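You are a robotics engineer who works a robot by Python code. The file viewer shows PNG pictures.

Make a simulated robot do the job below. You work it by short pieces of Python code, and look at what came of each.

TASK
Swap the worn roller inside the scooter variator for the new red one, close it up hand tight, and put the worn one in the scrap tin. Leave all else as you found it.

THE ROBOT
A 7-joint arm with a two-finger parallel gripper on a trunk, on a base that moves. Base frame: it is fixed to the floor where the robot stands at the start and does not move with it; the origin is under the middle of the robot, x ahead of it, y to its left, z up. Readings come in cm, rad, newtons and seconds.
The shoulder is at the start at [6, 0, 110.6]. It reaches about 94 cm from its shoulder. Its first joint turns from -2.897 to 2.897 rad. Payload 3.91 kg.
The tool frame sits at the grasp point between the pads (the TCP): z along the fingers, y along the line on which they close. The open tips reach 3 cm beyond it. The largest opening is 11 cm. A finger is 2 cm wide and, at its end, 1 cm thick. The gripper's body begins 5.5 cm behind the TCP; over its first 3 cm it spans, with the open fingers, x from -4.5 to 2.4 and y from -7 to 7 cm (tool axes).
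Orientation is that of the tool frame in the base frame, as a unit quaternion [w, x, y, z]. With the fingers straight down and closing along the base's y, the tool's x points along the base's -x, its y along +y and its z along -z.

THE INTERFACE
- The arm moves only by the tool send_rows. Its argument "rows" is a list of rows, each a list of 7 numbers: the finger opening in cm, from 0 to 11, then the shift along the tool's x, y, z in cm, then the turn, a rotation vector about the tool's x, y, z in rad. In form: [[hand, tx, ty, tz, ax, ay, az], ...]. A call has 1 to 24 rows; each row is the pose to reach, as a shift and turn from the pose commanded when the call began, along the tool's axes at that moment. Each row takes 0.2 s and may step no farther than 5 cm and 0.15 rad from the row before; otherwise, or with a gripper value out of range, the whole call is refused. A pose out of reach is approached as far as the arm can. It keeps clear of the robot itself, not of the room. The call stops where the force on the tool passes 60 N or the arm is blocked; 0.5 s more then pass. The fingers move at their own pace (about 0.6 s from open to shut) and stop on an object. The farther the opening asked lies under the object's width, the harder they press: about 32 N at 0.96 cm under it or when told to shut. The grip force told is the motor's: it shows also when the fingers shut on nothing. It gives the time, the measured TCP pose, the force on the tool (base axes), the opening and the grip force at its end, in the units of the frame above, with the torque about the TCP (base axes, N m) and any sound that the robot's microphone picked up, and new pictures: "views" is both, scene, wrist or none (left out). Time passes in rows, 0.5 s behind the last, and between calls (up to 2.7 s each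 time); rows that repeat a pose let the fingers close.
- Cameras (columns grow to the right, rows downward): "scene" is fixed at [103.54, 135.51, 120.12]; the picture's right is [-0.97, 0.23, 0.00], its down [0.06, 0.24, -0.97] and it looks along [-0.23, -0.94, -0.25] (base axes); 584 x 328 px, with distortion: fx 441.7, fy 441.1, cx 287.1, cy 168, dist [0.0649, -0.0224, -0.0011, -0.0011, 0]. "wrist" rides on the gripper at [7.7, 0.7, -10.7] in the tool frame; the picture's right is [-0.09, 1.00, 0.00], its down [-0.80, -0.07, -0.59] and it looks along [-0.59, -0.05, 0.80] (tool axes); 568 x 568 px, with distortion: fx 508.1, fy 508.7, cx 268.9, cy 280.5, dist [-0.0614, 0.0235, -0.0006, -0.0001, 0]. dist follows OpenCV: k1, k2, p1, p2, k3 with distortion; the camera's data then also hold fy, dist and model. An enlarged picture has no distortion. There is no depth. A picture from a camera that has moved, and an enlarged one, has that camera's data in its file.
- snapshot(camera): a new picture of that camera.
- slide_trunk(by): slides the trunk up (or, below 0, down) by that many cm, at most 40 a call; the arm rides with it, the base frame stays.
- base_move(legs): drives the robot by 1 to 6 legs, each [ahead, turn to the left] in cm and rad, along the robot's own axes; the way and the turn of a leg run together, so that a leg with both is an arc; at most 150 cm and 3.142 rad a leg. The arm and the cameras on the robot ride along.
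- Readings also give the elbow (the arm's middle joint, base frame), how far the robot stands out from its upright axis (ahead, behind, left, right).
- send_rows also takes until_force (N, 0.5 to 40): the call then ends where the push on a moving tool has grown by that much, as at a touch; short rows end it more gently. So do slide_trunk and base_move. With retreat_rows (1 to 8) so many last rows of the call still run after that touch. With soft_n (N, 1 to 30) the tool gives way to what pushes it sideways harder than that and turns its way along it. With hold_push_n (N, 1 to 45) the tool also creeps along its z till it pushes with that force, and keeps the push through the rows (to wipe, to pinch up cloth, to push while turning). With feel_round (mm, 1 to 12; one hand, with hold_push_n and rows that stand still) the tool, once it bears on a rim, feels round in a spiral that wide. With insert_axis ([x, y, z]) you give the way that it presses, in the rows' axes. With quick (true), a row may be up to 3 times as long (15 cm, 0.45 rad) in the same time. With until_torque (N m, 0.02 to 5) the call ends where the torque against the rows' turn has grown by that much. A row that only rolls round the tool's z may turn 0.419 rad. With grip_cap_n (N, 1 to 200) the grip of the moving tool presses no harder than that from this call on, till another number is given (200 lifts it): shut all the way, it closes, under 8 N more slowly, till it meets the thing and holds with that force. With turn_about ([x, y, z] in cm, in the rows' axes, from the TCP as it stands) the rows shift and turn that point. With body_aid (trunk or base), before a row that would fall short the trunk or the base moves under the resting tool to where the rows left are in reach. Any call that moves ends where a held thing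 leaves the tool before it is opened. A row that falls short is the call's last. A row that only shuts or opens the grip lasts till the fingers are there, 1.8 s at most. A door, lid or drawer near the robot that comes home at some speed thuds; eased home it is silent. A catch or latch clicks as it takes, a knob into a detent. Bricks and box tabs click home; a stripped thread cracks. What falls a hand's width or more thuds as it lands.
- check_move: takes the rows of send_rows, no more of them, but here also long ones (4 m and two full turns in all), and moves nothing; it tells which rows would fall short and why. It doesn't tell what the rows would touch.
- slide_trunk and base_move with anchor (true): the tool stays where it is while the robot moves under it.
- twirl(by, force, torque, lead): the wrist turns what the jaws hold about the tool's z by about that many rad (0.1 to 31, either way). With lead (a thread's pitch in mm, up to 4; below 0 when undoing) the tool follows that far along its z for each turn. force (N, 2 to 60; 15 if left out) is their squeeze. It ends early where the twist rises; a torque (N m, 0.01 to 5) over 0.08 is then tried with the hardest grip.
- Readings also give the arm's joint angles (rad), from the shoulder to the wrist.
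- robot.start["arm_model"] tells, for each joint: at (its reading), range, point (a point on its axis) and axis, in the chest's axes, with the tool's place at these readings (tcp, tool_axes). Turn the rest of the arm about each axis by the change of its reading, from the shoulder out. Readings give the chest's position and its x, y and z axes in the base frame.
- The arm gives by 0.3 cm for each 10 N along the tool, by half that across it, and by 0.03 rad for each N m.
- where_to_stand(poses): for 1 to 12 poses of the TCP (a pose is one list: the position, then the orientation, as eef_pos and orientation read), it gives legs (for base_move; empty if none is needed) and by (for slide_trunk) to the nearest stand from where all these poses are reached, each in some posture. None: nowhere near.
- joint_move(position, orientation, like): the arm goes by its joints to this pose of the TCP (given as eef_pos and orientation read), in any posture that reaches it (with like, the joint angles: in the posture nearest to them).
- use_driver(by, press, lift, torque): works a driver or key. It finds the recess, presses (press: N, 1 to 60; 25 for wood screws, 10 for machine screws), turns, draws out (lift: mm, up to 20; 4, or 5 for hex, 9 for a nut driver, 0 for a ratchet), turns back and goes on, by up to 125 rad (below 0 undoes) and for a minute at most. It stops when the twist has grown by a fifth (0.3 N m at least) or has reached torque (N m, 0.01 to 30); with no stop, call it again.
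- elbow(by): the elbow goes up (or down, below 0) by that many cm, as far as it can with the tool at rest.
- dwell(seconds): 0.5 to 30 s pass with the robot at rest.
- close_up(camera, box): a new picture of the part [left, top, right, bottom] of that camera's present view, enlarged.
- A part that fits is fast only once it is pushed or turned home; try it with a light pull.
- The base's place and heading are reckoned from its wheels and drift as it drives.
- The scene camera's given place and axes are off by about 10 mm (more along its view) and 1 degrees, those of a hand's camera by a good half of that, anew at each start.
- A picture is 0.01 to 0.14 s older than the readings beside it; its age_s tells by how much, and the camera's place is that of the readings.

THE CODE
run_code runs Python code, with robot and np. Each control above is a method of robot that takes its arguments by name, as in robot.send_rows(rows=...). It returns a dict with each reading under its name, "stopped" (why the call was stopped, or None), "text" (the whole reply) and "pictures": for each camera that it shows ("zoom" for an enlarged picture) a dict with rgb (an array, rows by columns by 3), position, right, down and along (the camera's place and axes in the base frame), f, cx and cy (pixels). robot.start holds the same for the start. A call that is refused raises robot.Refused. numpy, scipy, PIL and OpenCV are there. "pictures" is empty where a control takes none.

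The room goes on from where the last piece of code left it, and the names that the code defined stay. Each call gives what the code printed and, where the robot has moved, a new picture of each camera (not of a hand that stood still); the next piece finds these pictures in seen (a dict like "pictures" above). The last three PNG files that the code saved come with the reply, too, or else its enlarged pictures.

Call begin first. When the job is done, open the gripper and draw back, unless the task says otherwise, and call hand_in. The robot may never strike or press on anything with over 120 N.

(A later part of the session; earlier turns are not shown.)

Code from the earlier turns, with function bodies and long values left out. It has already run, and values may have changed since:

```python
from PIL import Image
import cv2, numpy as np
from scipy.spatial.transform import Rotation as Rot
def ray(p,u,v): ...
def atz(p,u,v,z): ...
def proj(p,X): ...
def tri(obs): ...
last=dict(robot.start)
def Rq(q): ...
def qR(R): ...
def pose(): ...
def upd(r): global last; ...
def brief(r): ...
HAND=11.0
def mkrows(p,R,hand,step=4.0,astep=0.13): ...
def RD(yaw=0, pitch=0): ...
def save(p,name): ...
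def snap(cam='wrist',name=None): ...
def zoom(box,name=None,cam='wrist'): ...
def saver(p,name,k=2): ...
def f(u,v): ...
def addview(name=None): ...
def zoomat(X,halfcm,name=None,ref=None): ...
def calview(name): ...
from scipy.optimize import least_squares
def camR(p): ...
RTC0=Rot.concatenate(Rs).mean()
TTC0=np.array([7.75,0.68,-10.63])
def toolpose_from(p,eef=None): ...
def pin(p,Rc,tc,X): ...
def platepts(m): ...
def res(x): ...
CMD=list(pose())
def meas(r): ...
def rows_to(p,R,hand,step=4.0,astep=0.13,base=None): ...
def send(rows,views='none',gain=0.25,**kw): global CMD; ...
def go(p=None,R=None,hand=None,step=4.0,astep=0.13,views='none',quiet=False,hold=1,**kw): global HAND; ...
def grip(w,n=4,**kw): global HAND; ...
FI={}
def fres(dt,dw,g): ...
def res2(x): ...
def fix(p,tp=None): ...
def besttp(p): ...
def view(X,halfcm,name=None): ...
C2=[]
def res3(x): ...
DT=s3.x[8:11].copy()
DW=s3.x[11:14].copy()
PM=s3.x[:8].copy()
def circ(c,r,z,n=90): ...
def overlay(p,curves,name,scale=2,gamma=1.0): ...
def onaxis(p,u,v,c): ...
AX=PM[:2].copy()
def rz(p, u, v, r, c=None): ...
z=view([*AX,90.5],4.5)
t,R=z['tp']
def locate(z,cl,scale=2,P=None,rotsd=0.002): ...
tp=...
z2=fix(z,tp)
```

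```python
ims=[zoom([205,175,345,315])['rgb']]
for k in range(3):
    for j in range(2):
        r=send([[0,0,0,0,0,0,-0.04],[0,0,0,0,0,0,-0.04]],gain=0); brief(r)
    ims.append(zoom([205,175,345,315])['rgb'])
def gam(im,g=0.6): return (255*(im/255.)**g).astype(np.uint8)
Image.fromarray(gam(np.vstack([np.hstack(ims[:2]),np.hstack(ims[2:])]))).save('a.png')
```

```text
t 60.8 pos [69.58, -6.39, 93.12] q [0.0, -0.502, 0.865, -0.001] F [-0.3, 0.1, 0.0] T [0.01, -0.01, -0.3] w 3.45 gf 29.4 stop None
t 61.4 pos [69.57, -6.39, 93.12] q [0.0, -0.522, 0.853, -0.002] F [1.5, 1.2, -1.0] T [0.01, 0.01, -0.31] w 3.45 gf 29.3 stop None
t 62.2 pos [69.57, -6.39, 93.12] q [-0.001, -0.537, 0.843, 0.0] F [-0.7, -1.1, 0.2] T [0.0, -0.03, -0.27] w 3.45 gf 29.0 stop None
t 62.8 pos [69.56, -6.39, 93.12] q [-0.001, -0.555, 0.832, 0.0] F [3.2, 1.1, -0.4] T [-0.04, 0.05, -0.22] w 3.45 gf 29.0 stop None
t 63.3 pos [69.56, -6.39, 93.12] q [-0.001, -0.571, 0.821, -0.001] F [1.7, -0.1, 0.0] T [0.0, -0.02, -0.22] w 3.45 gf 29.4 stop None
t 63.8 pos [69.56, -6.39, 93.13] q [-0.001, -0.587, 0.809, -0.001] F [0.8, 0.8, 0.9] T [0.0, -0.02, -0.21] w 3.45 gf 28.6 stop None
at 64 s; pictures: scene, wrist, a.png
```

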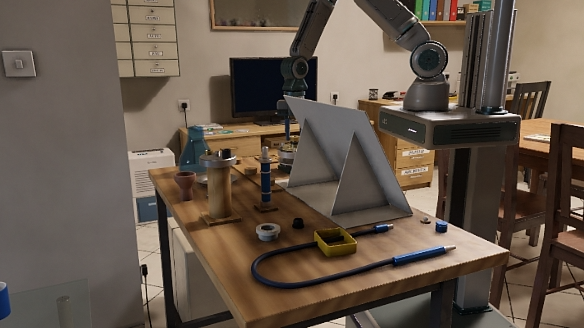

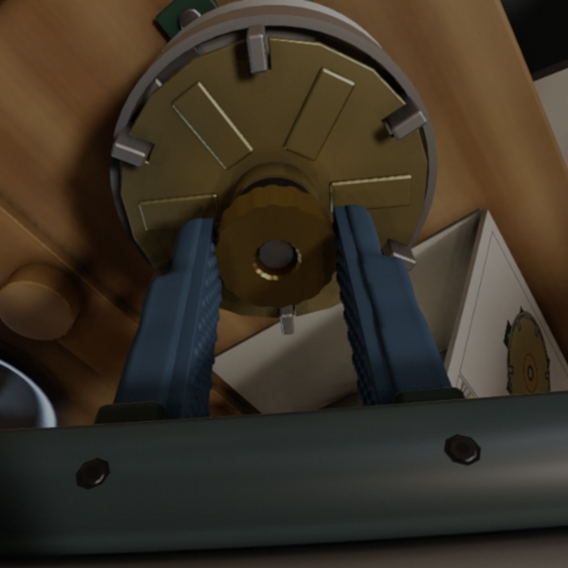

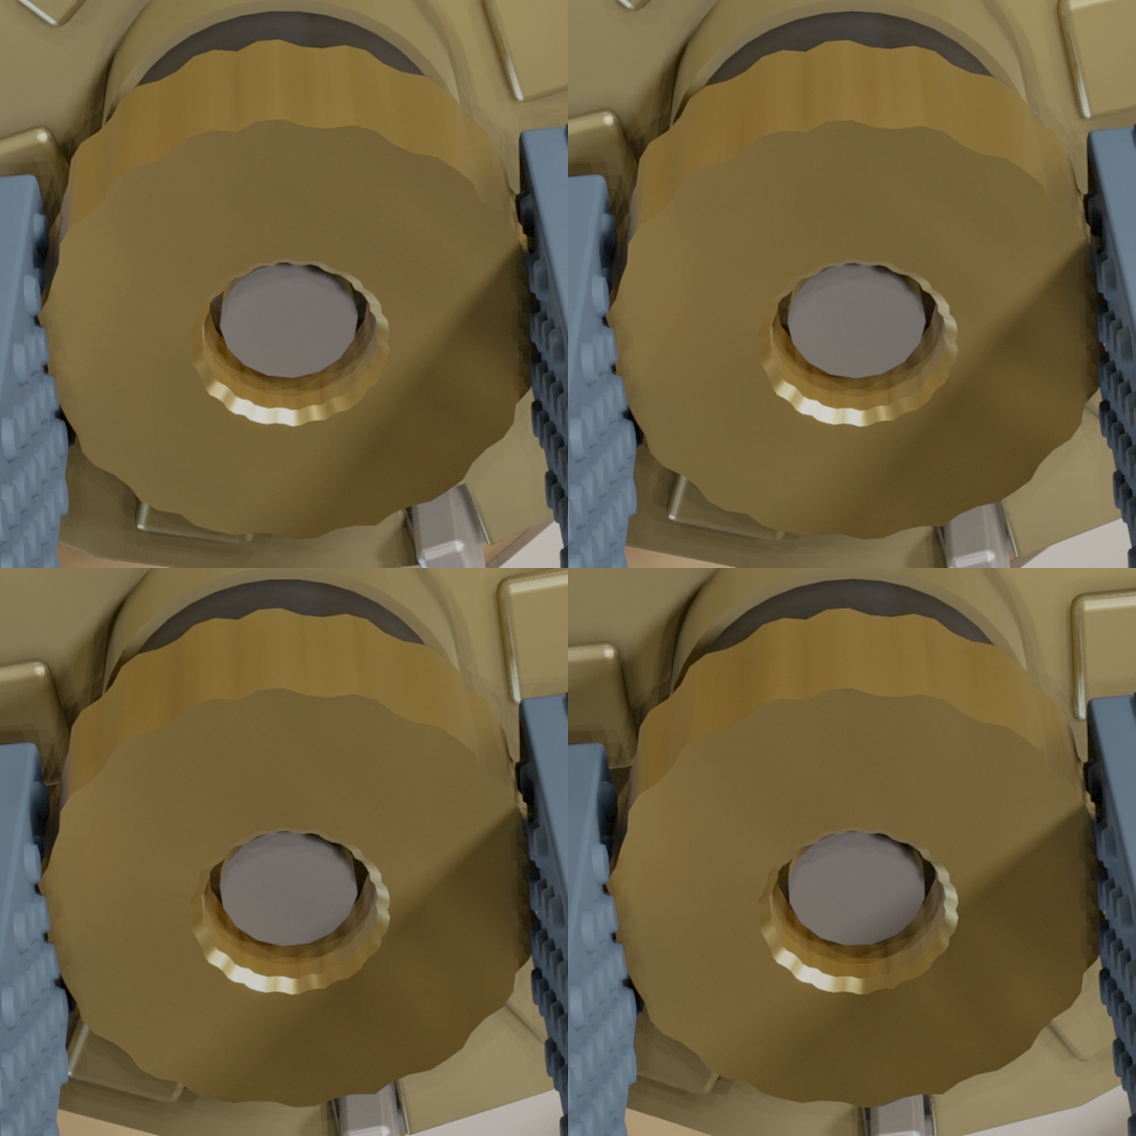

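```python
def yaw(R=None):
    R=pose()[1] if R is None else R
    x=R.apply([-1,0,0]); return np.degrees(np.arctan2(x[1],x[0]))
for k in range(10):
    r=send([[0,0,0,-0.004,0,0,-0.15]]*2,gain=0); print(round(yaw(),1),r['eef_pos'],r['ft_force'],r['wrist_torque'],r['gripper_width'])
ZA=zoom([205,175,345,315]);Image.fromarray(gam(ZA['rgb'])).save('a.png')
```

```text
81.1 [69.54, -6.38, 93.13] [-0.3, 0.2, 1.1] [0.04, 0.0, -0.09] 3.45
89.4 [69.62, -6.42, 93.17] [-0.8, -0.6, -0.1] [0.02, -0.05, -0.02] 3.45
98.2 [69.6, -6.42, 93.18] [-2.4, -0.9, -0.5] [0.03, -0.02, -0.03] 3.45
106.5 [69.59, -6.42, 93.18] [-1.2, 0.6, -0.6] [0.0, 0.0, -0.02] 3.45
115.2 [69.57, -6.43, 93.19] [-0.6, 0.7, -1.0] [0.03, 0.02, -0.02] 3.45
123.8 [69.36, -6.43, 93.19] [-2.9, 0.9, -0.8] [0.04, -0.02, -0.05] 3.45
132.5 [69.35, -6.44, 93.2] [-4.0, -0.5, 0.0] [0.03, -0.07, -0.01] 3.45
141.2 [69.34, -6.45, 93.2] [-3.4, 0.2, -0.3] [0.06, -0.07, -0.05] 3.45
149.9 [69.33, -6.47, 93.2] [-3.1, 0.3, -0.5] [0.07, -0.02, -0.05] 3.45
158.2 [69.44, -6.45, 93.24] [-4.1, 0.4, 0.2] [0.04, 0.0, -0.06] 3.45
at 69 s; pictures: scene, wrist, a.png
```

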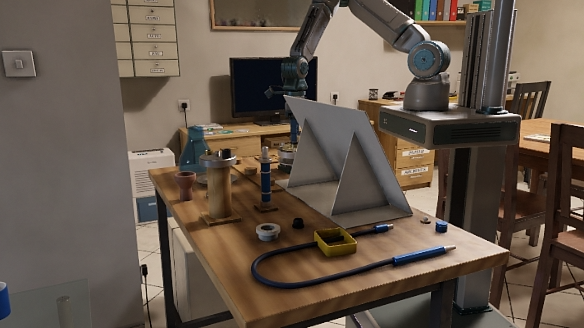

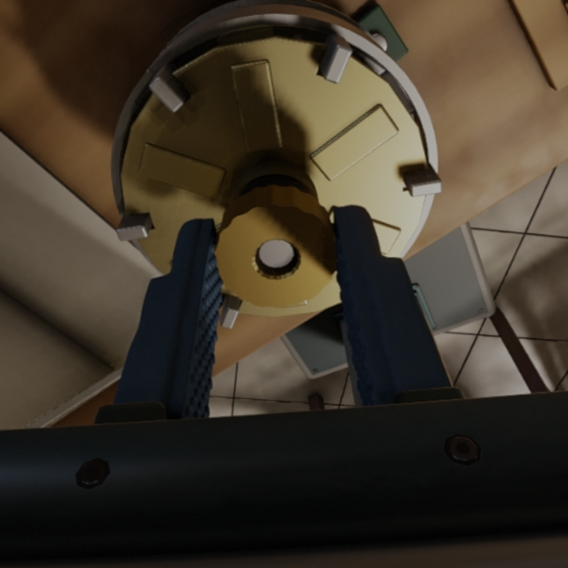

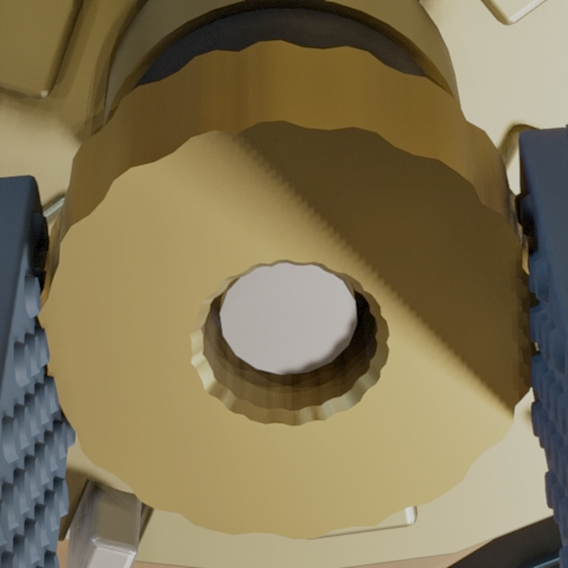

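```python
grip(4.6)
CMD=list(pose())
go([AX[0],AX[1],93.2],RD(75),astep=0.14)
r=upd(robot.twirl(by=-6.28,force=15,lead=-2.0)); print(r['text']); CMD=list(pose()); print(yaw())
z=view([*AX,90.5],3.0,'a.png')
```

```text
t 71.1 pos [69.63, -6.39, 93.08] q [-0.001, 0.982, -0.188, -0.001] F [0.4, -0.9, 0.6] T [0.0, -0.01, -0.01] w 4.64 gf 0.1 stop None
t 73.7 pos [69.49, -6.44, 93.37] q [0.003, -0.609, 0.793, -0.002] F [0.7, -0.6, 0.2] T [-0.02, 0.01, -0.01] w 4.64 gf 0.1 stop None
clock: 106.8
eef_pos: [69.48, -6.41, 93.56]
orientation: [0.003, -0.61, 0.792, 0.001]
ft_force: [0.0, 0.5, -1.1]
mean force: [0.2, 0.02, -0.11]
wrist_torque: [0.0, -0.03, 0.02]
gripper_width: 5.39
gripper_force: 0.2
joint angles: [0.487, 0.681, 0.41, 2.07, -0.546, 0.49, -0.981]
elbow: [50.23, -11.34, 143.48]
trunk travel left (down, up): [-60.3, 0.7]
robot x, y, heading: [20.12, 0.07, 0.0]
stands out: [55.4, 25.0, 25.8, 25.8]
chest position: [20.12, -0.07, 115.72]
chest axes: [[1.0, -0.0008, -0.0001], [0.0008, 1.0, 0.0], [0.0001, 0.0, 1.0]]
fingers rolled: -6.283
strokes: 4
75.2074296250358
at 107 s; pictures: scene, wrist, a.png
```

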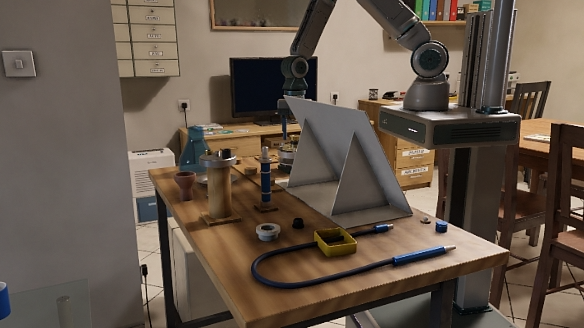

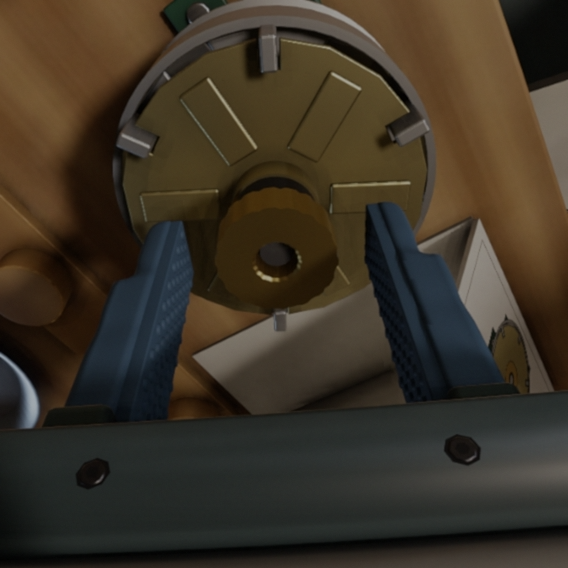

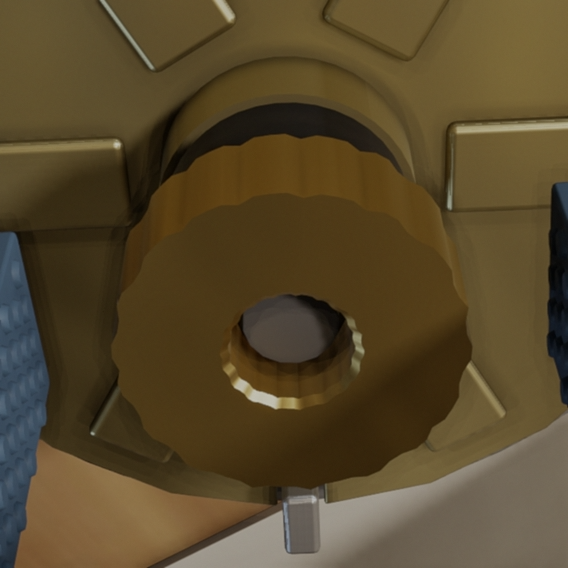

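```python
tp=locate(z,[(154,71),(236,20),(325,15),(416,59),(449,124),(447,210),(122,140),(130,223),(91,434),(506,414)],scale=1)
print(onaxis(fix(z,tp),292,351,AX))
r=upd(robot.twirl(by=-6.28,force=15,lead=-2.0)); print(r['text']); CMD=list(pose()); print(yaw())
z=view([*AX,90.5],3.0,'a.png')
```

```text
shift [ 0.051 -0.075 -0.134 -0.     0.001 -0.   ] rms 2.054894442627 tool [69.548 -6.528 93.374]
[69.554 -6.508 91.561]
clock: 139.7
eef_pos: [69.62, -6.51, 93.63]
orientation: [0.004, -0.61, 0.793, 0.003]
ft_force: [-0.2, -0.8, -0.5]
mean force: [0.08, 0.01, 0.28]
wrist_torque: [0.0, 0.01, 0.02]
gripper_width: 5.33
gripper_force: 0.0
joint angles: [0.456, 0.67, 0.372, 2.068, -0.482, 0.483, -1.038]
elbow: [50.14, -10.31, 143.45]
trunk travel left (down, up): [-60.3, 0.7]
robot x, y, heading: [20.12, 0.07, 0.0]
stands out: [55.4, 25.0, 25.8, 25.8]
chest position: [20.12, -0.07, 115.72]
chest axes: [[1.0, -0.0008, -0.0001], [0.0008, 1.0, 0.0], [0.0001, 0.0, 1.0]]
fingers rolled: -6.283
strokes: 4
75.13721895666396
at 140 s; pictures: scene, wrist, a.png
```

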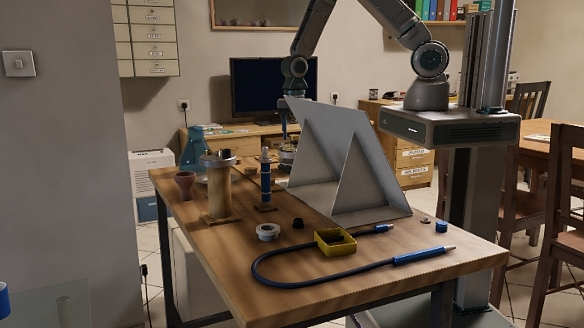

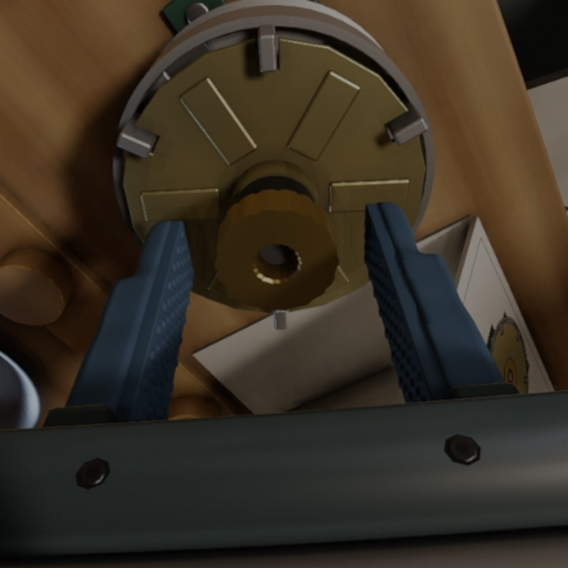

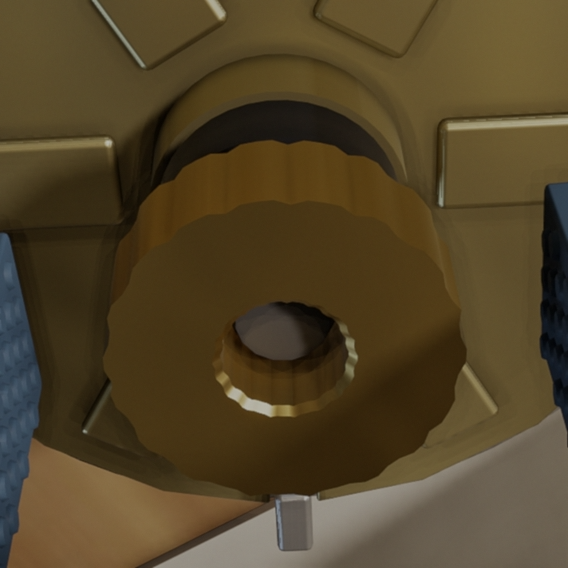

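```python
r=upd(robot.twirl(by=-18.8,force=15,lead=-2.0)); print(r['text']); CMD=list(pose()); print(yaw())
z=view([*AX,91],3.0,'a.png')
```

```text
clock: 185.7
eef_pos: [69.49, -6.48, 94.4]
orientation: [-0.003, 0.991, 0.134, -0.002]
ft_force: [-0.2, -0.1, -0.4]
wrist_torque: [0.0, 0.02, 0.03]
gripper_width: 3.46
gripper_force: 12.6
joint angles: [0.805, 0.815, 0.831, 2.066, -0.956, 0.71, -2.747]
elbow: [48.59, -19.49, 139.99]
trunk travel left (down, up): [-60.3, 0.7]
robot x, y, heading: [20.12, 0.07, 0.0]
stands out: [59.6, 25.0, 25.8, 27.2]
chest position: [20.13, -0.07, 115.72]
chest axes: [[1.0, -0.0008, -0.0001], [0.0008, 1.0, 0.0], [0.0001, 0.0, 1.0]]
fingers rolled: -11.519
strokes: 5
stopped: it has come off its thread and is still held
-164.5981024599559
at 186 s; pictures: scene, wrist, a.png
```

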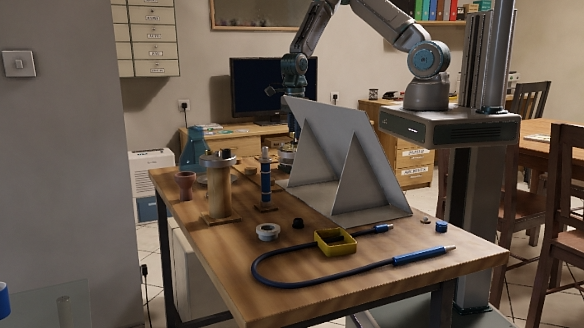

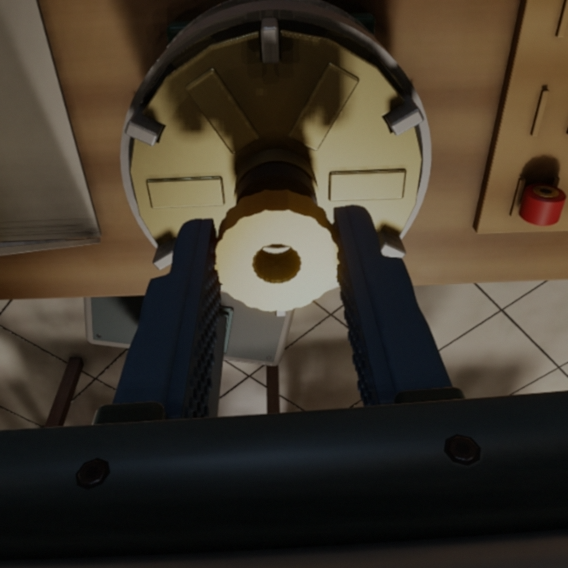

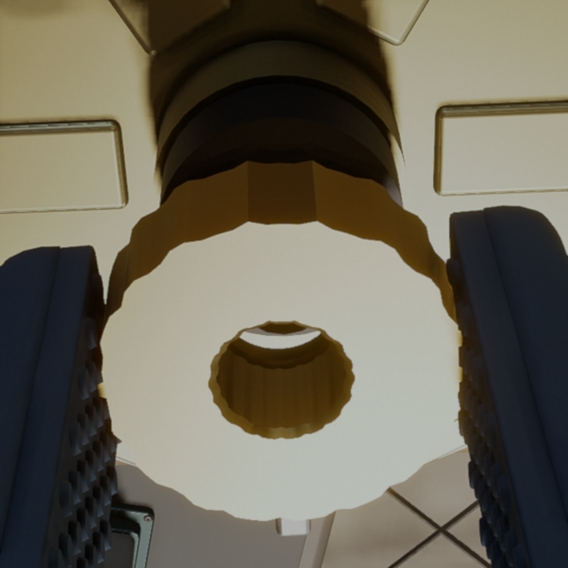

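```python
NUTOFF=dict(z=z,pose=pose())
grip(2.6,n=3)
go([AX[0],AX[1],98],RD(195.4),step=1.0)
go([AX[0]+1,AX[1]-3,102],RD(105),astep=0.14)
go([76,-12,102],RD(15),astep=0.14)
print(last['joint angles'],last['elbow'])
RA=view([88.9,-16.9,81.5],4,'a.png')
RM=view([85.8,-2.6,81.5],4,'b.png')
```

```text
t 186.4 pos [69.57, -6.55, 94.46] q [-0.003, 0.991, 0.134, -0.002] F [-0.3, 0.9, -1.9] T [-0.02, 0.02, 0.0] w 3.43 gf 24.7 stop None
t 188.2 pos [69.63, -6.46, 97.9] q [0.0, 0.991, 0.132, -0.001] F [0.5, -0.3, -1.5] T [0.04, -0.02, 0.0] w 3.43 gf 25.4 stop None
t 191.1 pos [70.59, -9.68, 102.11] q [-0.002, 0.793, -0.61, 0.0] F [-0.3, -0.2, -0.7] T [-0.01, 0.01, -0.01] w 3.43 gf 25.6 stop None
t 193.9 pos [76.02, -12.06, 102.03] q [-0.001, -0.129, 0.992, 0.0] F [-0.2, -0.8, -0.2] T [0.0, -0.01, -0.01] w 3.43 gf 25.0 stop None
[0.38, 0.6, 0.194, 1.785, -0.155, 0.77, -0.367] [48.93, -8.45, 145.19]
at 194 s; pictures: scene, wrist, a.png, b.png
```

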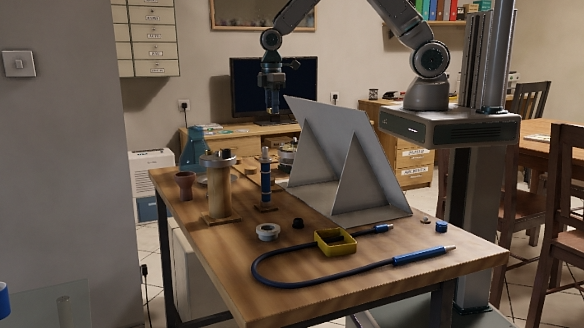

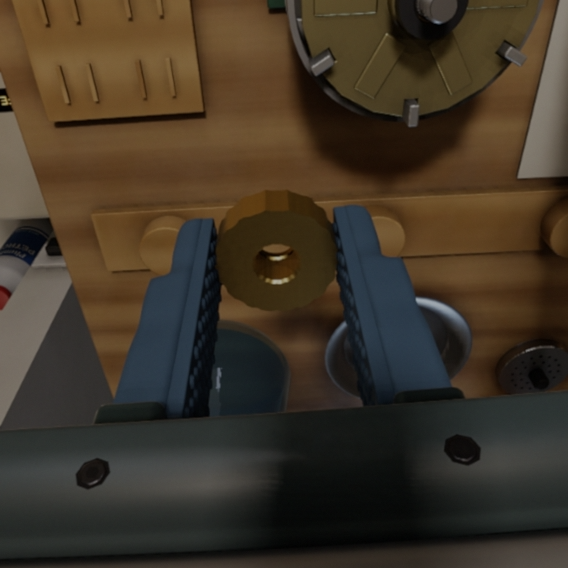

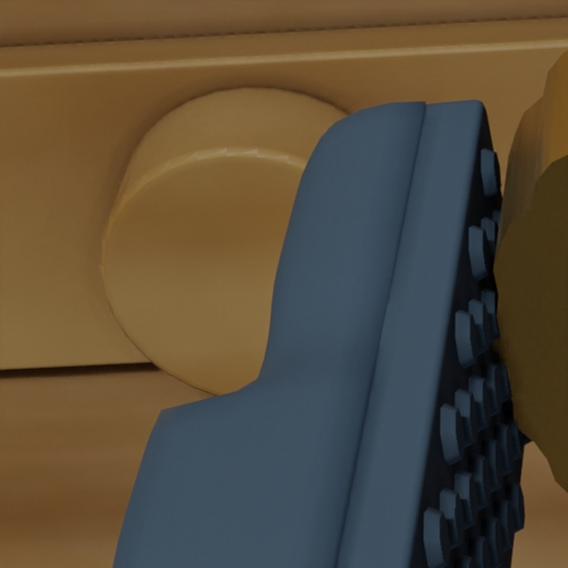

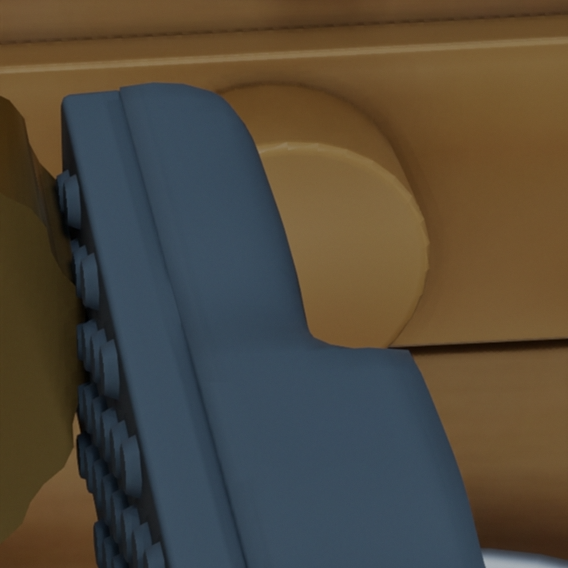

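```python
go([85,-11,104],RD(15))
RA2=view([88.9,-16.9,81.5],4)
RM2=view([85.8,-2.6,81.5],4)
Image.fromarray(np.hstack([RA2['rgb'],RM2['rgb']])).save('a.png')
zs=zoom([165,110,245,200],'b.png',cam='scene')
```

```text
t 195.2 pos [85.27, -10.98, 103.97] q [0.0, -0.13, 0.991, 0.001] F [0.1, 0.1, -0.7] T [0.02, 0.0, 0.01] w 3.43 gf 25.1 stop None
at 195 s; pictures: scene, wrist, a.png, b.png
```

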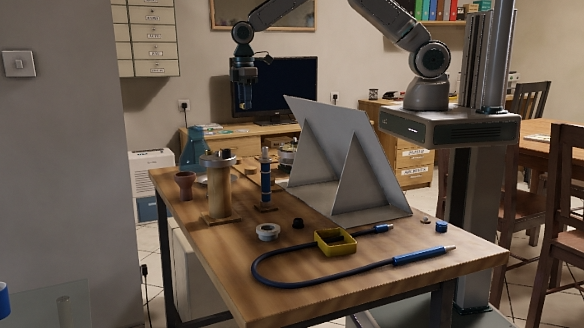

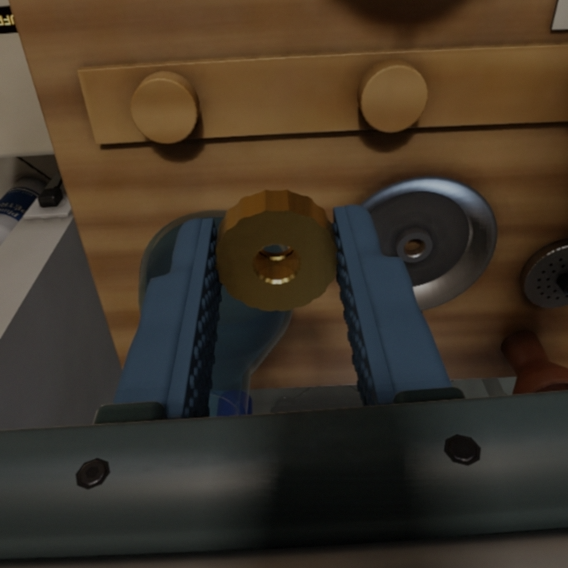

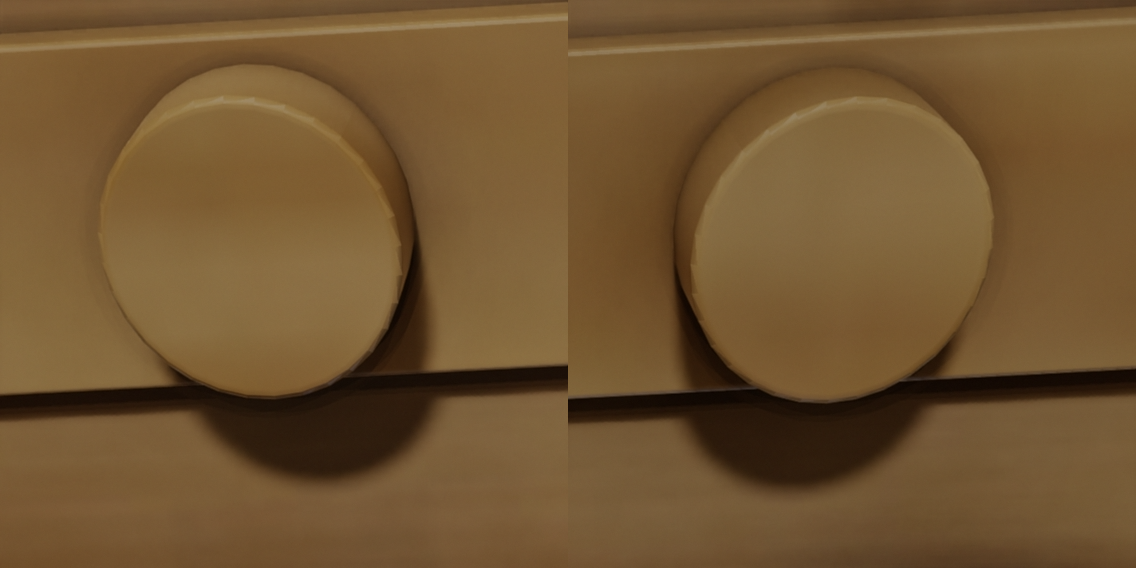

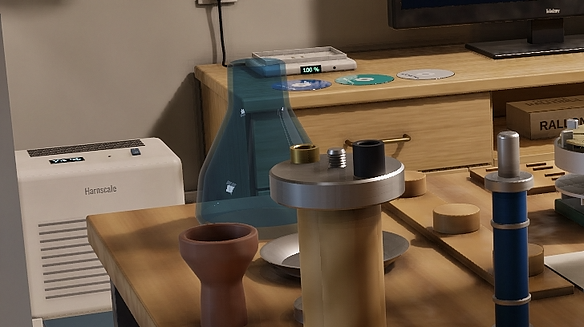

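```python
def fitcircle(obs,x0,fixed={}):
    # obs: list of (pic,[(u,v)..]); horizontal circle cx,cy,z,r
    def f_(x):
        x=x.copy()
        for k,v in fixed.items(): x[k]=v
        out=[]
        for p,pts in obs:
            for u,v in pts: out.append(np.linalg.norm(atz(p,u,v,x[2])[:2]-x[:2])-x[3])
        return np.array(out)
    s_=least_squares(f_,np.array(x0,float)); x=s_.x.copy()
    for k,v in fixed.items(): x[k]=v
    return x,np.std(s_.fun)
print(fitcircle([(RA2,[(230,96),(99,235),(402,265),(270,398),(150,120),(350,143),(160,358)]),(RA,[(230,149),(100,265),(135,185),(215,394),(152,364),(305,160)])],[88.9,-16.9,81.5,2]))
print(fitcircle([(RM2,[(290,96),(124,265),(425,225),(250,403),(190,128),(385,130),(370,358)]),(RM,[(290,142),(428,258),(390,178),(390,345)])],[85.8,-2.6,81.5,2]))
F=RA2['full']; F0=fix(FI[0]['full'])
print('vase base', fitcircle([(F,[(205,211),(140,280),(160,228),(292,315)]),(F0,[(215,317),(165,375),(180,330)])],[99,-14,82,5],{2:81.5}))
o,d=ray(zs,255,63); print('vase top',o+d*(-14-o[1])/d[1]); o,d=ray(zs,255,205); print(o+d*(-14-o[1])/d[1]); o,d=ray(zs,196,205); print(o+d*(-14-o[1])/d[1])
print('strip corner',tri([(F,79,69),(RA['full'],93,212),(F0,130,239)]))
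print('card base corner',tri([(F,553,31),(RA['full'],517,178),(F0,426,218)]))
```

```text
(array([ 88.133, -17.258,  82.56 ,   2.079]), np.float64(0.02609200440258508))
(array([85.073, -3.179, 82.608,  2.101]), np.float64(0.03071657809444988))
vase base (array([101.539, -12.188,  81.5  ,   6.789]), np.float64(0.23860178483362263))
vase top [ 99.252 -14.     96.102]
[ 99.942 -14.     82.665]
[105.317 -14.     82.986]
strip corner (array([ 87.096, -23.251,  79.771]), [0.082, 0.177, 0.16])
card base corner (array([79.805,  6.385, 79.606]), [0.131, 0.117, 0.218])
at 195 s; pictures: none, as the robot has not moved
```

```python
F6=fix(FI[6]['full']); 
print(tri([(RA2,250,247),(F0,183,268),(fix(seen['wrist']),163,110)]))
print(tri([(RM2,274.5,249.5),(fix(FI[11]['zr']),0,0)][:1]+[(C2[0]['ref'],281,600)]))
for zz in (80.5,81,81.5,82,82.5):
    print(zz,atz(RA2,250,247,zz)[:2],atz(RA,230,149,zz)[:2],atz(RA2,230,96,zz)[:2],atz(F0,183,268,zz)[:2],'|',atz(RM2,274.5,249.5,zz)[:2],atz(RM,290,142,zz)[:2],atz(RM2,290,96,zz)[:2])
overlay(FI[3]['z'] and fix(FI[3]['full']),[circ([88.6,-17.3],2.1,81.2),circ([85.5,-3.1],2.1,81.2),circ([88.6,-17.3],2.1,79.8),circ([85.5,-3.1],2.1,79.8)],'a.png');
```

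```text
(array([ 88.389, -17.458,  81.564]), [0.022, 0.048, 0.061])
(array([85.26 , -2.964, 81.424]), [0.133, 0.133])
80.5 [ 88.776 -17.6  ] [ 87.367 -17.897] [ 86.677 -17.964] [ 89.132 -17.5  ] | [85.518 -2.552] [84.066 -2.827] [83.423 -2.992]
81 [ 88.603 -17.527] [ 87.061 -17.83 ] [ 86.535 -17.886] [ 88.776 -17.458] | [85.393 -2.701] [83.811 -2.997] [83.329 -3.134]
81.5 [ 88.43  -17.454] [ 86.755 -17.764] [ 86.393 -17.808] [ 88.42  -17.416] | [85.268 -2.85 ] [83.557 -3.166] [83.235 -3.277]
82 [ 88.257 -17.382] [ 86.448 -17.697] [ 86.251 -17.73 ] [ 88.063 -17.374] | [85.143 -2.998] [83.302 -3.335] [83.141 -3.419]
82.5 [ 88.084 -17.309] [ 86.142 -17.63 ] [ 86.109 -17.651] [ 87.707 -17.332] | [85.018 -3.147] [83.048 -3.504] [83.046 -3.561]
at 195 s; pictures: a.png
```

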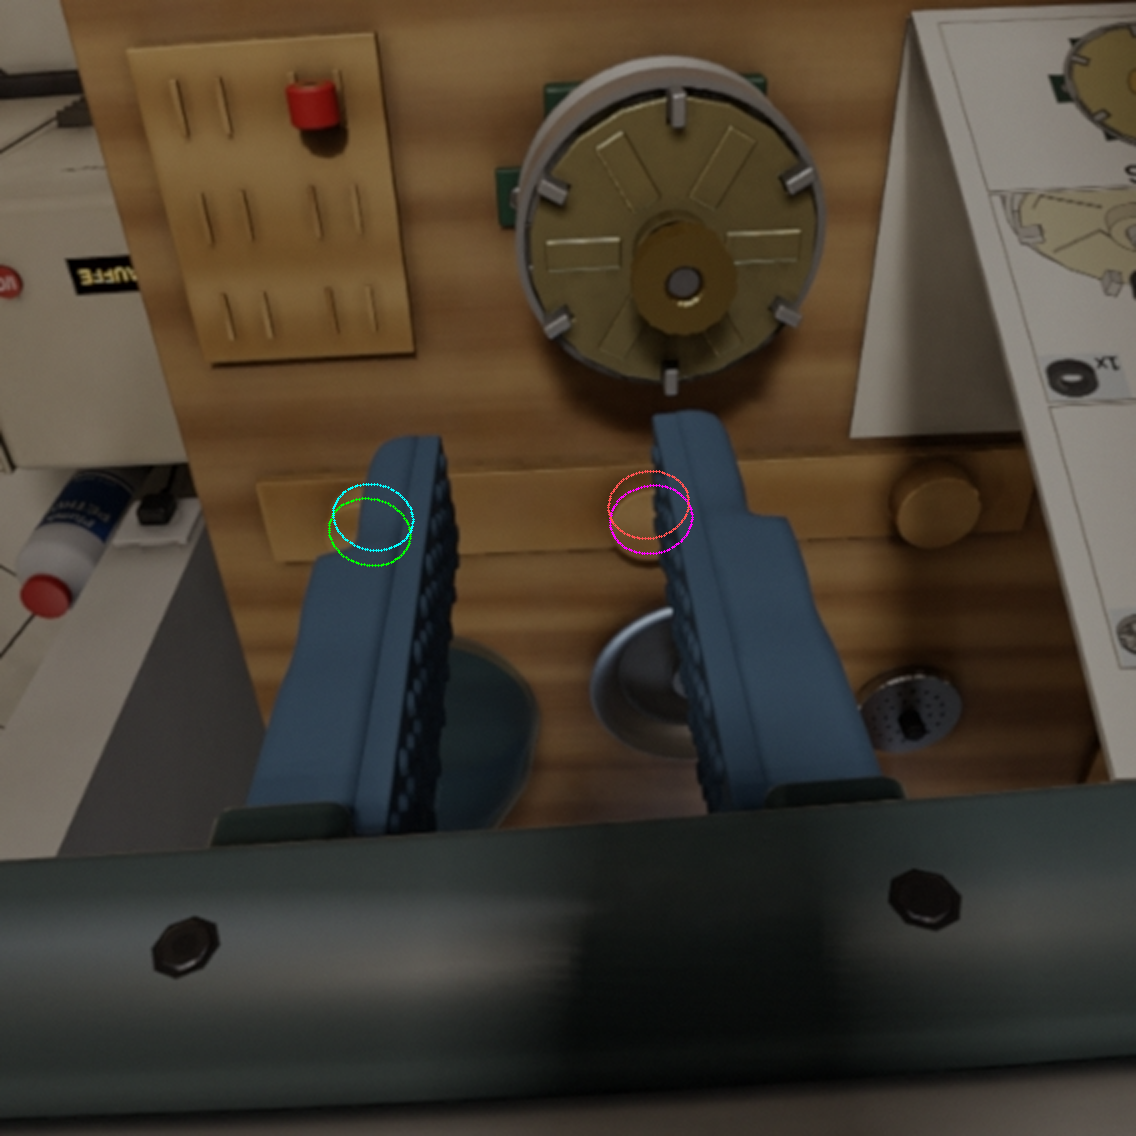

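```python
RESTR=np.array([88.35,-17.42]);RESTM=np.array([85.2,-2.95])
go([*RESTR,100],RD(13),quiet=True)
go([*RESTR,87],RD(13),step=3,until_force=8)
def inhand(name=None,box=[205,175,345,315]):
    z=zoom(box); 
    if name: Image.fromarray(gam(z['rgb'],0.7)).save(name)
    return z
inhand('a.png')
r=go([*RESTR,83.8],RD(13),step=0.15,until_force=3,hold=0); print(r['text'])
inhand('b.png')
```

```text
t 201.9 pos [88.46, -17.33, 87.11] q [-0.002, -0.114, 0.994, 0.001] F [0.6, 0.1, -0.9] T [-0.02, 0.0, -0.02] w 3.43 gf 25.1 stop None
t 204.5 pos [88.4, -17.4, 85.78] q [-0.001, -0.114, 0.994, 0.001] F [0.6, -0.3, 0.8] T [-0.02, -0.02, 0.0] w 3.43 gf 25.1 stop stopped in row 11: the force on the tool changed by as much as was asked; the commanded pose now lies on the row's line, as far along as the tool got
clock: 204.5
eef_pos: [88.4, -17.4, 85.78]
orientation: [-0.001, -0.114, 0.994, 0.001]
ft_force: [0.6, -0.3, 0.8]
wrist_torque: [-0.02, -0.02, 0.0]
gripper_width: 3.43
gripper_force: 25.1
joint angles: [0.358, 1.171, 0.164, 1.154, -0.202, 0.833, -0.384]
elbow: [60.44, -12.48, 127.12]
joints allow a turn about the tool's z of: [4.014, -2.967]
trunk travel left (down, up): [-60.4, 0.6]
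robot x, y, heading: [20.12, 0.07, 0.0]
stands out: [73.4, 25.0, 25.8, 25.8]
chest position: [20.18, 0.03, 115.73]
chest axes: [[1.0, -0.0009, -0.0001], [0.0009, 1.0, 0.0], [0.0001, 0.0, 1.0]]
stopped in row 11: the force on the tool changed by as much as was asked; the commanded pose now lies on the row's line, as far along as the tool got
at 205 s; pictures: scene, wrist, a.png, b.png
```

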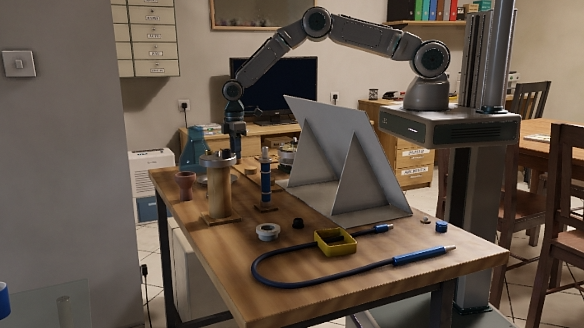

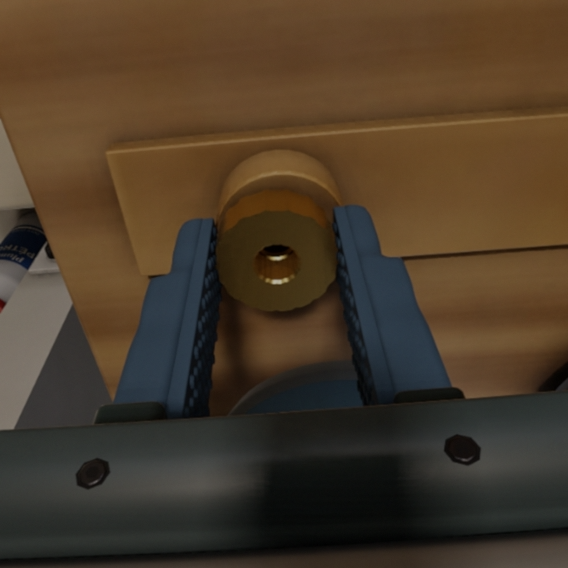

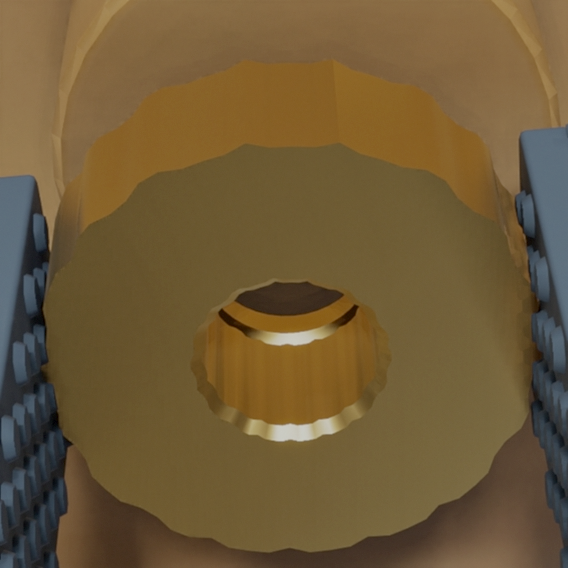

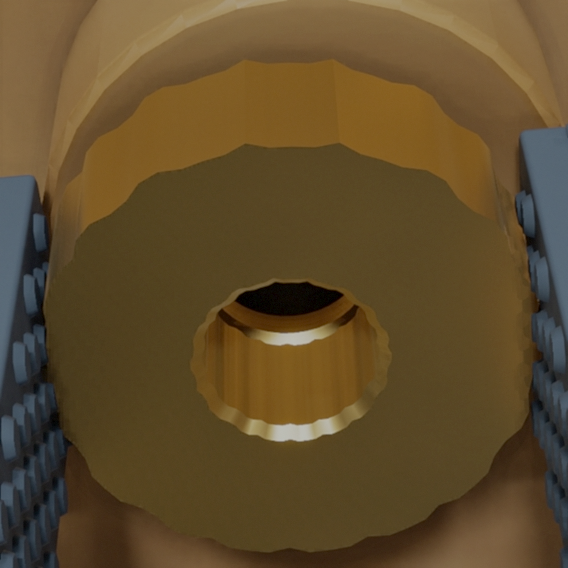

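```python
def mf(sec=1.0):
    r=upd(robot.dwell(seconds=sec)); return np.array(r.get('mean force',r['ft_force']))
print(mf())
r=send([[HAND,0,0,0.1,0,0,0]]*2,gain=0); print(r['eef_pos'],mf())
```

```text
[-0.14  0.26  0.31]
[88.32, -17.58, 85.83] [-0.24  0.52  2.6 ]
at 207 s; pictures: scene, wrist
```

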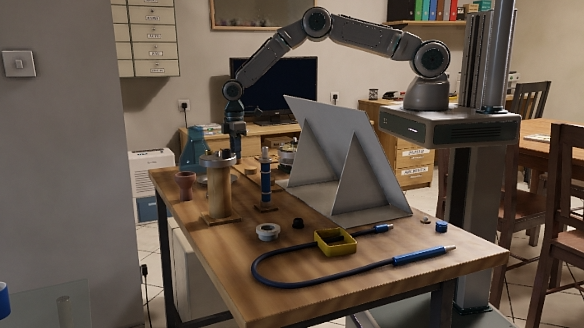

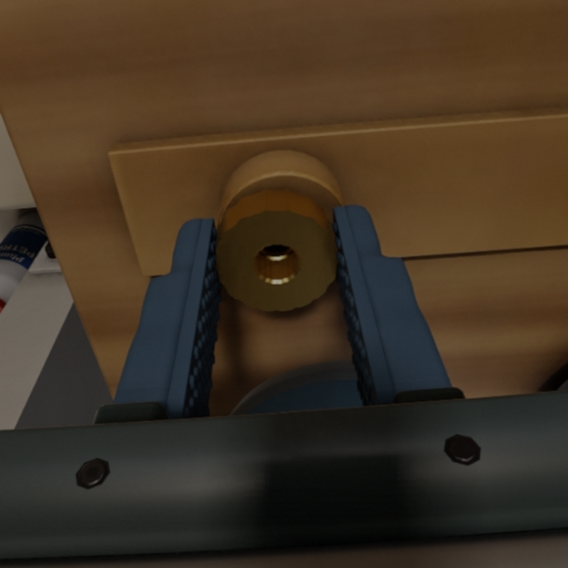

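```python
send([[HAND,0,0,-0.07,0,0,0]],gain=0)
NUTPARK=[CMD[0].copy(),CMD[1]]
grip(5.0)
go(CMD[0]+[0,0,5],step=2)
NP=view([*RESTR,83.3],3.5,'a.png')
go([*RESTR,100],quiet=True)
go([AX[0]-1,AX[1]-0.3,97],RD(13),hand=4.5)
SP=view([*AX,89],6.2,'b.png')
```

```text
t 208.5 pos [88.39, -17.29, 86.0] q [-0.001, -0.114, 0.994, 0.001] F [-0.8, -0.6, -0.3] T [0.0, -0.01, 0.0] w 5.06 gf 0.1 stop None
t 209.6 pos [88.26, -17.51, 90.8] q [-0.001, -0.115, 0.993, 0.001] F [0.0, 0.2, 0.1] T [-0.04, 0.0, 0.02] w 5.06 gf 0.1 stop None
t 212.5 pos [68.68, -6.7, 96.99] q [0.002, -0.113, 0.994, 0.0] F [0.7, 0.7, 0.3] T [0.01, 0.02, -0.04] w 4.55 gf 0.1 stop None
at 212 s; pictures: scene, wrist, a.png, b.png
```

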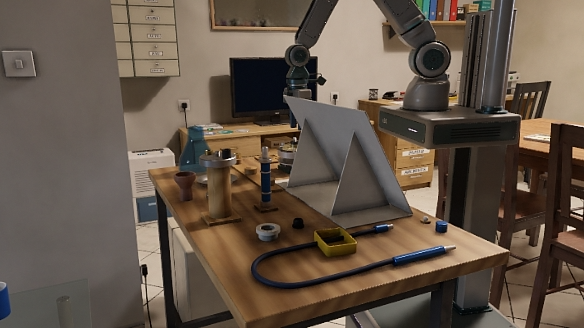

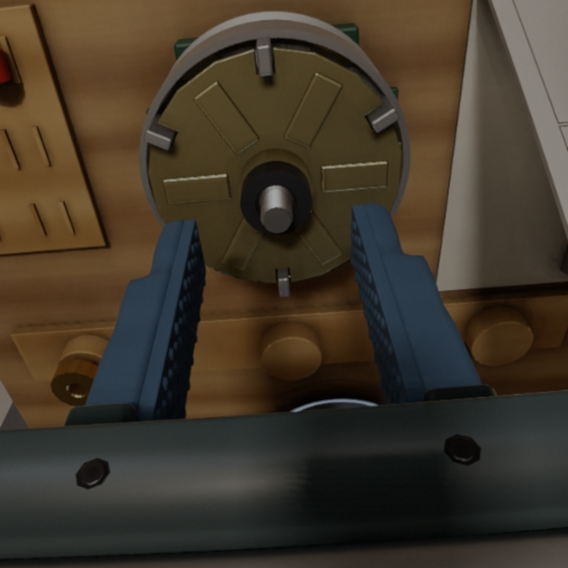

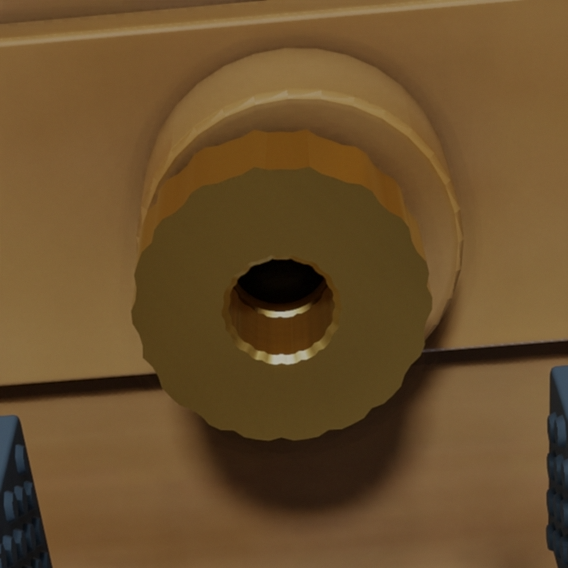

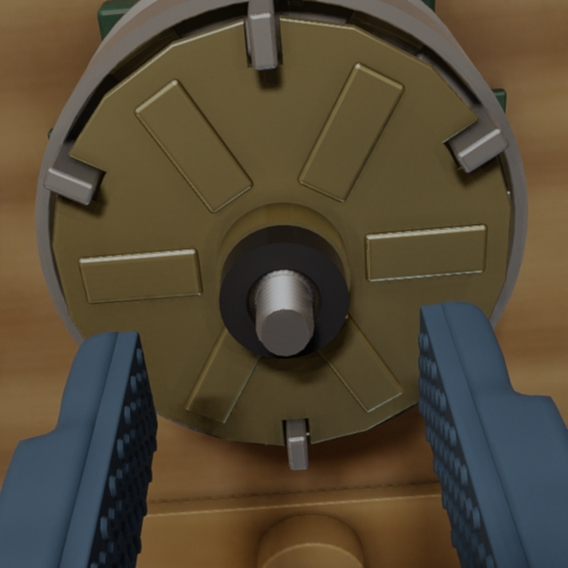

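```python
tp=locate(SP,[(135,108),(177,80),(252,186),(214,212),(358,63),(403,87),(342,202),(299,181),(365,235),(486,225),(484,272),(367,281),(79,259),(196,250),(200,294),(87,303),(186,412),(222,425),(368,412),(402,392)],scale=1)
S2=fix(SP,tp)
print(onaxis(S2,284,299,AX),onaxis(S2,286,332,AX))
overlay(S2,[circ(AX,1.4,89.7),circ(AX,0.7,89.7),circ(AX,1.4,88.75),circ(AX,0.5,91.05),circ(AX,1.5,87.75)],'a.png',gamma=0.5);
```

```text
shift [-0.005 -0.013 -0.088  0.     0.001  0.   ] rms 1.2370497549010078 tool [68.591 -6.737 96.895]
[69.559 -6.5   89.485] [69.556 -6.486 90.925]
at 212 s; pictures: a.png
```

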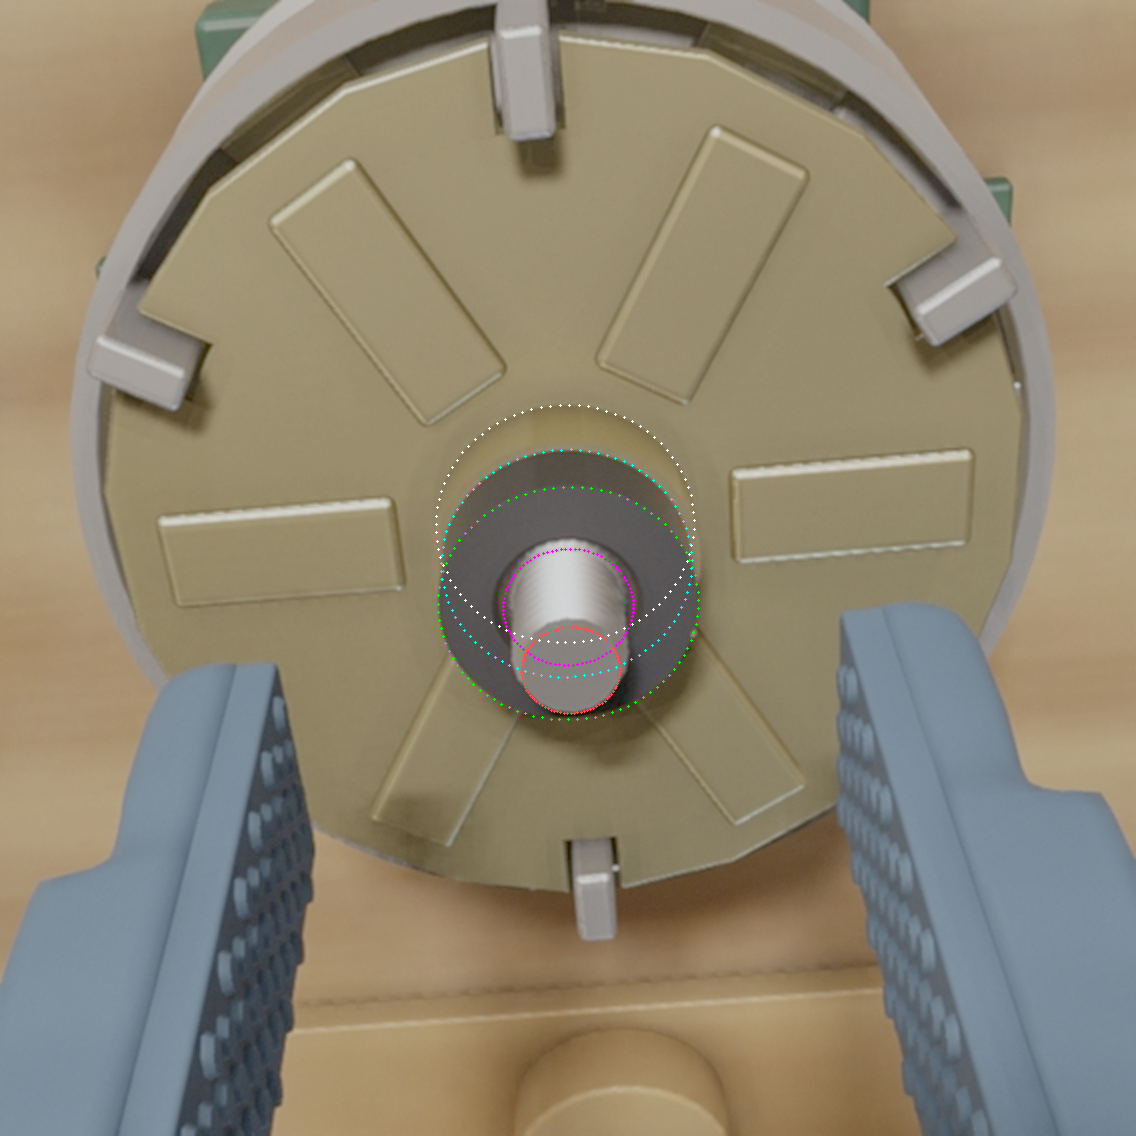

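```python
go([*AX,92.0],RD(12.3),hand=4.3,step=2)
r=go([*AX,90.2],RD(12.3),step=0.12,until_force=3,hold=0); print(mf())
z=view([*AX,88.5],4.5,'a.png'); print(z['tp'][0])
```

```text
t 213.5 pos [69.47, -6.2, 91.91] q [0.001, -0.109, 0.994, -0.003] F [-0.6, 0.7, 0.3] T [-0.01, 0.03, 0.01] w 4.35 gf 0.2 stop None
t 215.9 pos [69.34, -6.51, 91.09] q [0.001, -0.109, 0.994, -0.003] F [0.1, 0.1, 0.7] T [0.02, 0.0, -0.02] w 4.35 gf 0.1 stop stopped in row 9: the force on the tool changed by as much as was asked; the commanded pose now lies on the row's line, as far along as the tool got
[ 0.46 -0.4   0.94]
[69.379 -6.524 91.119]
at 217 s; pictures: scene, wrist, a.png
```

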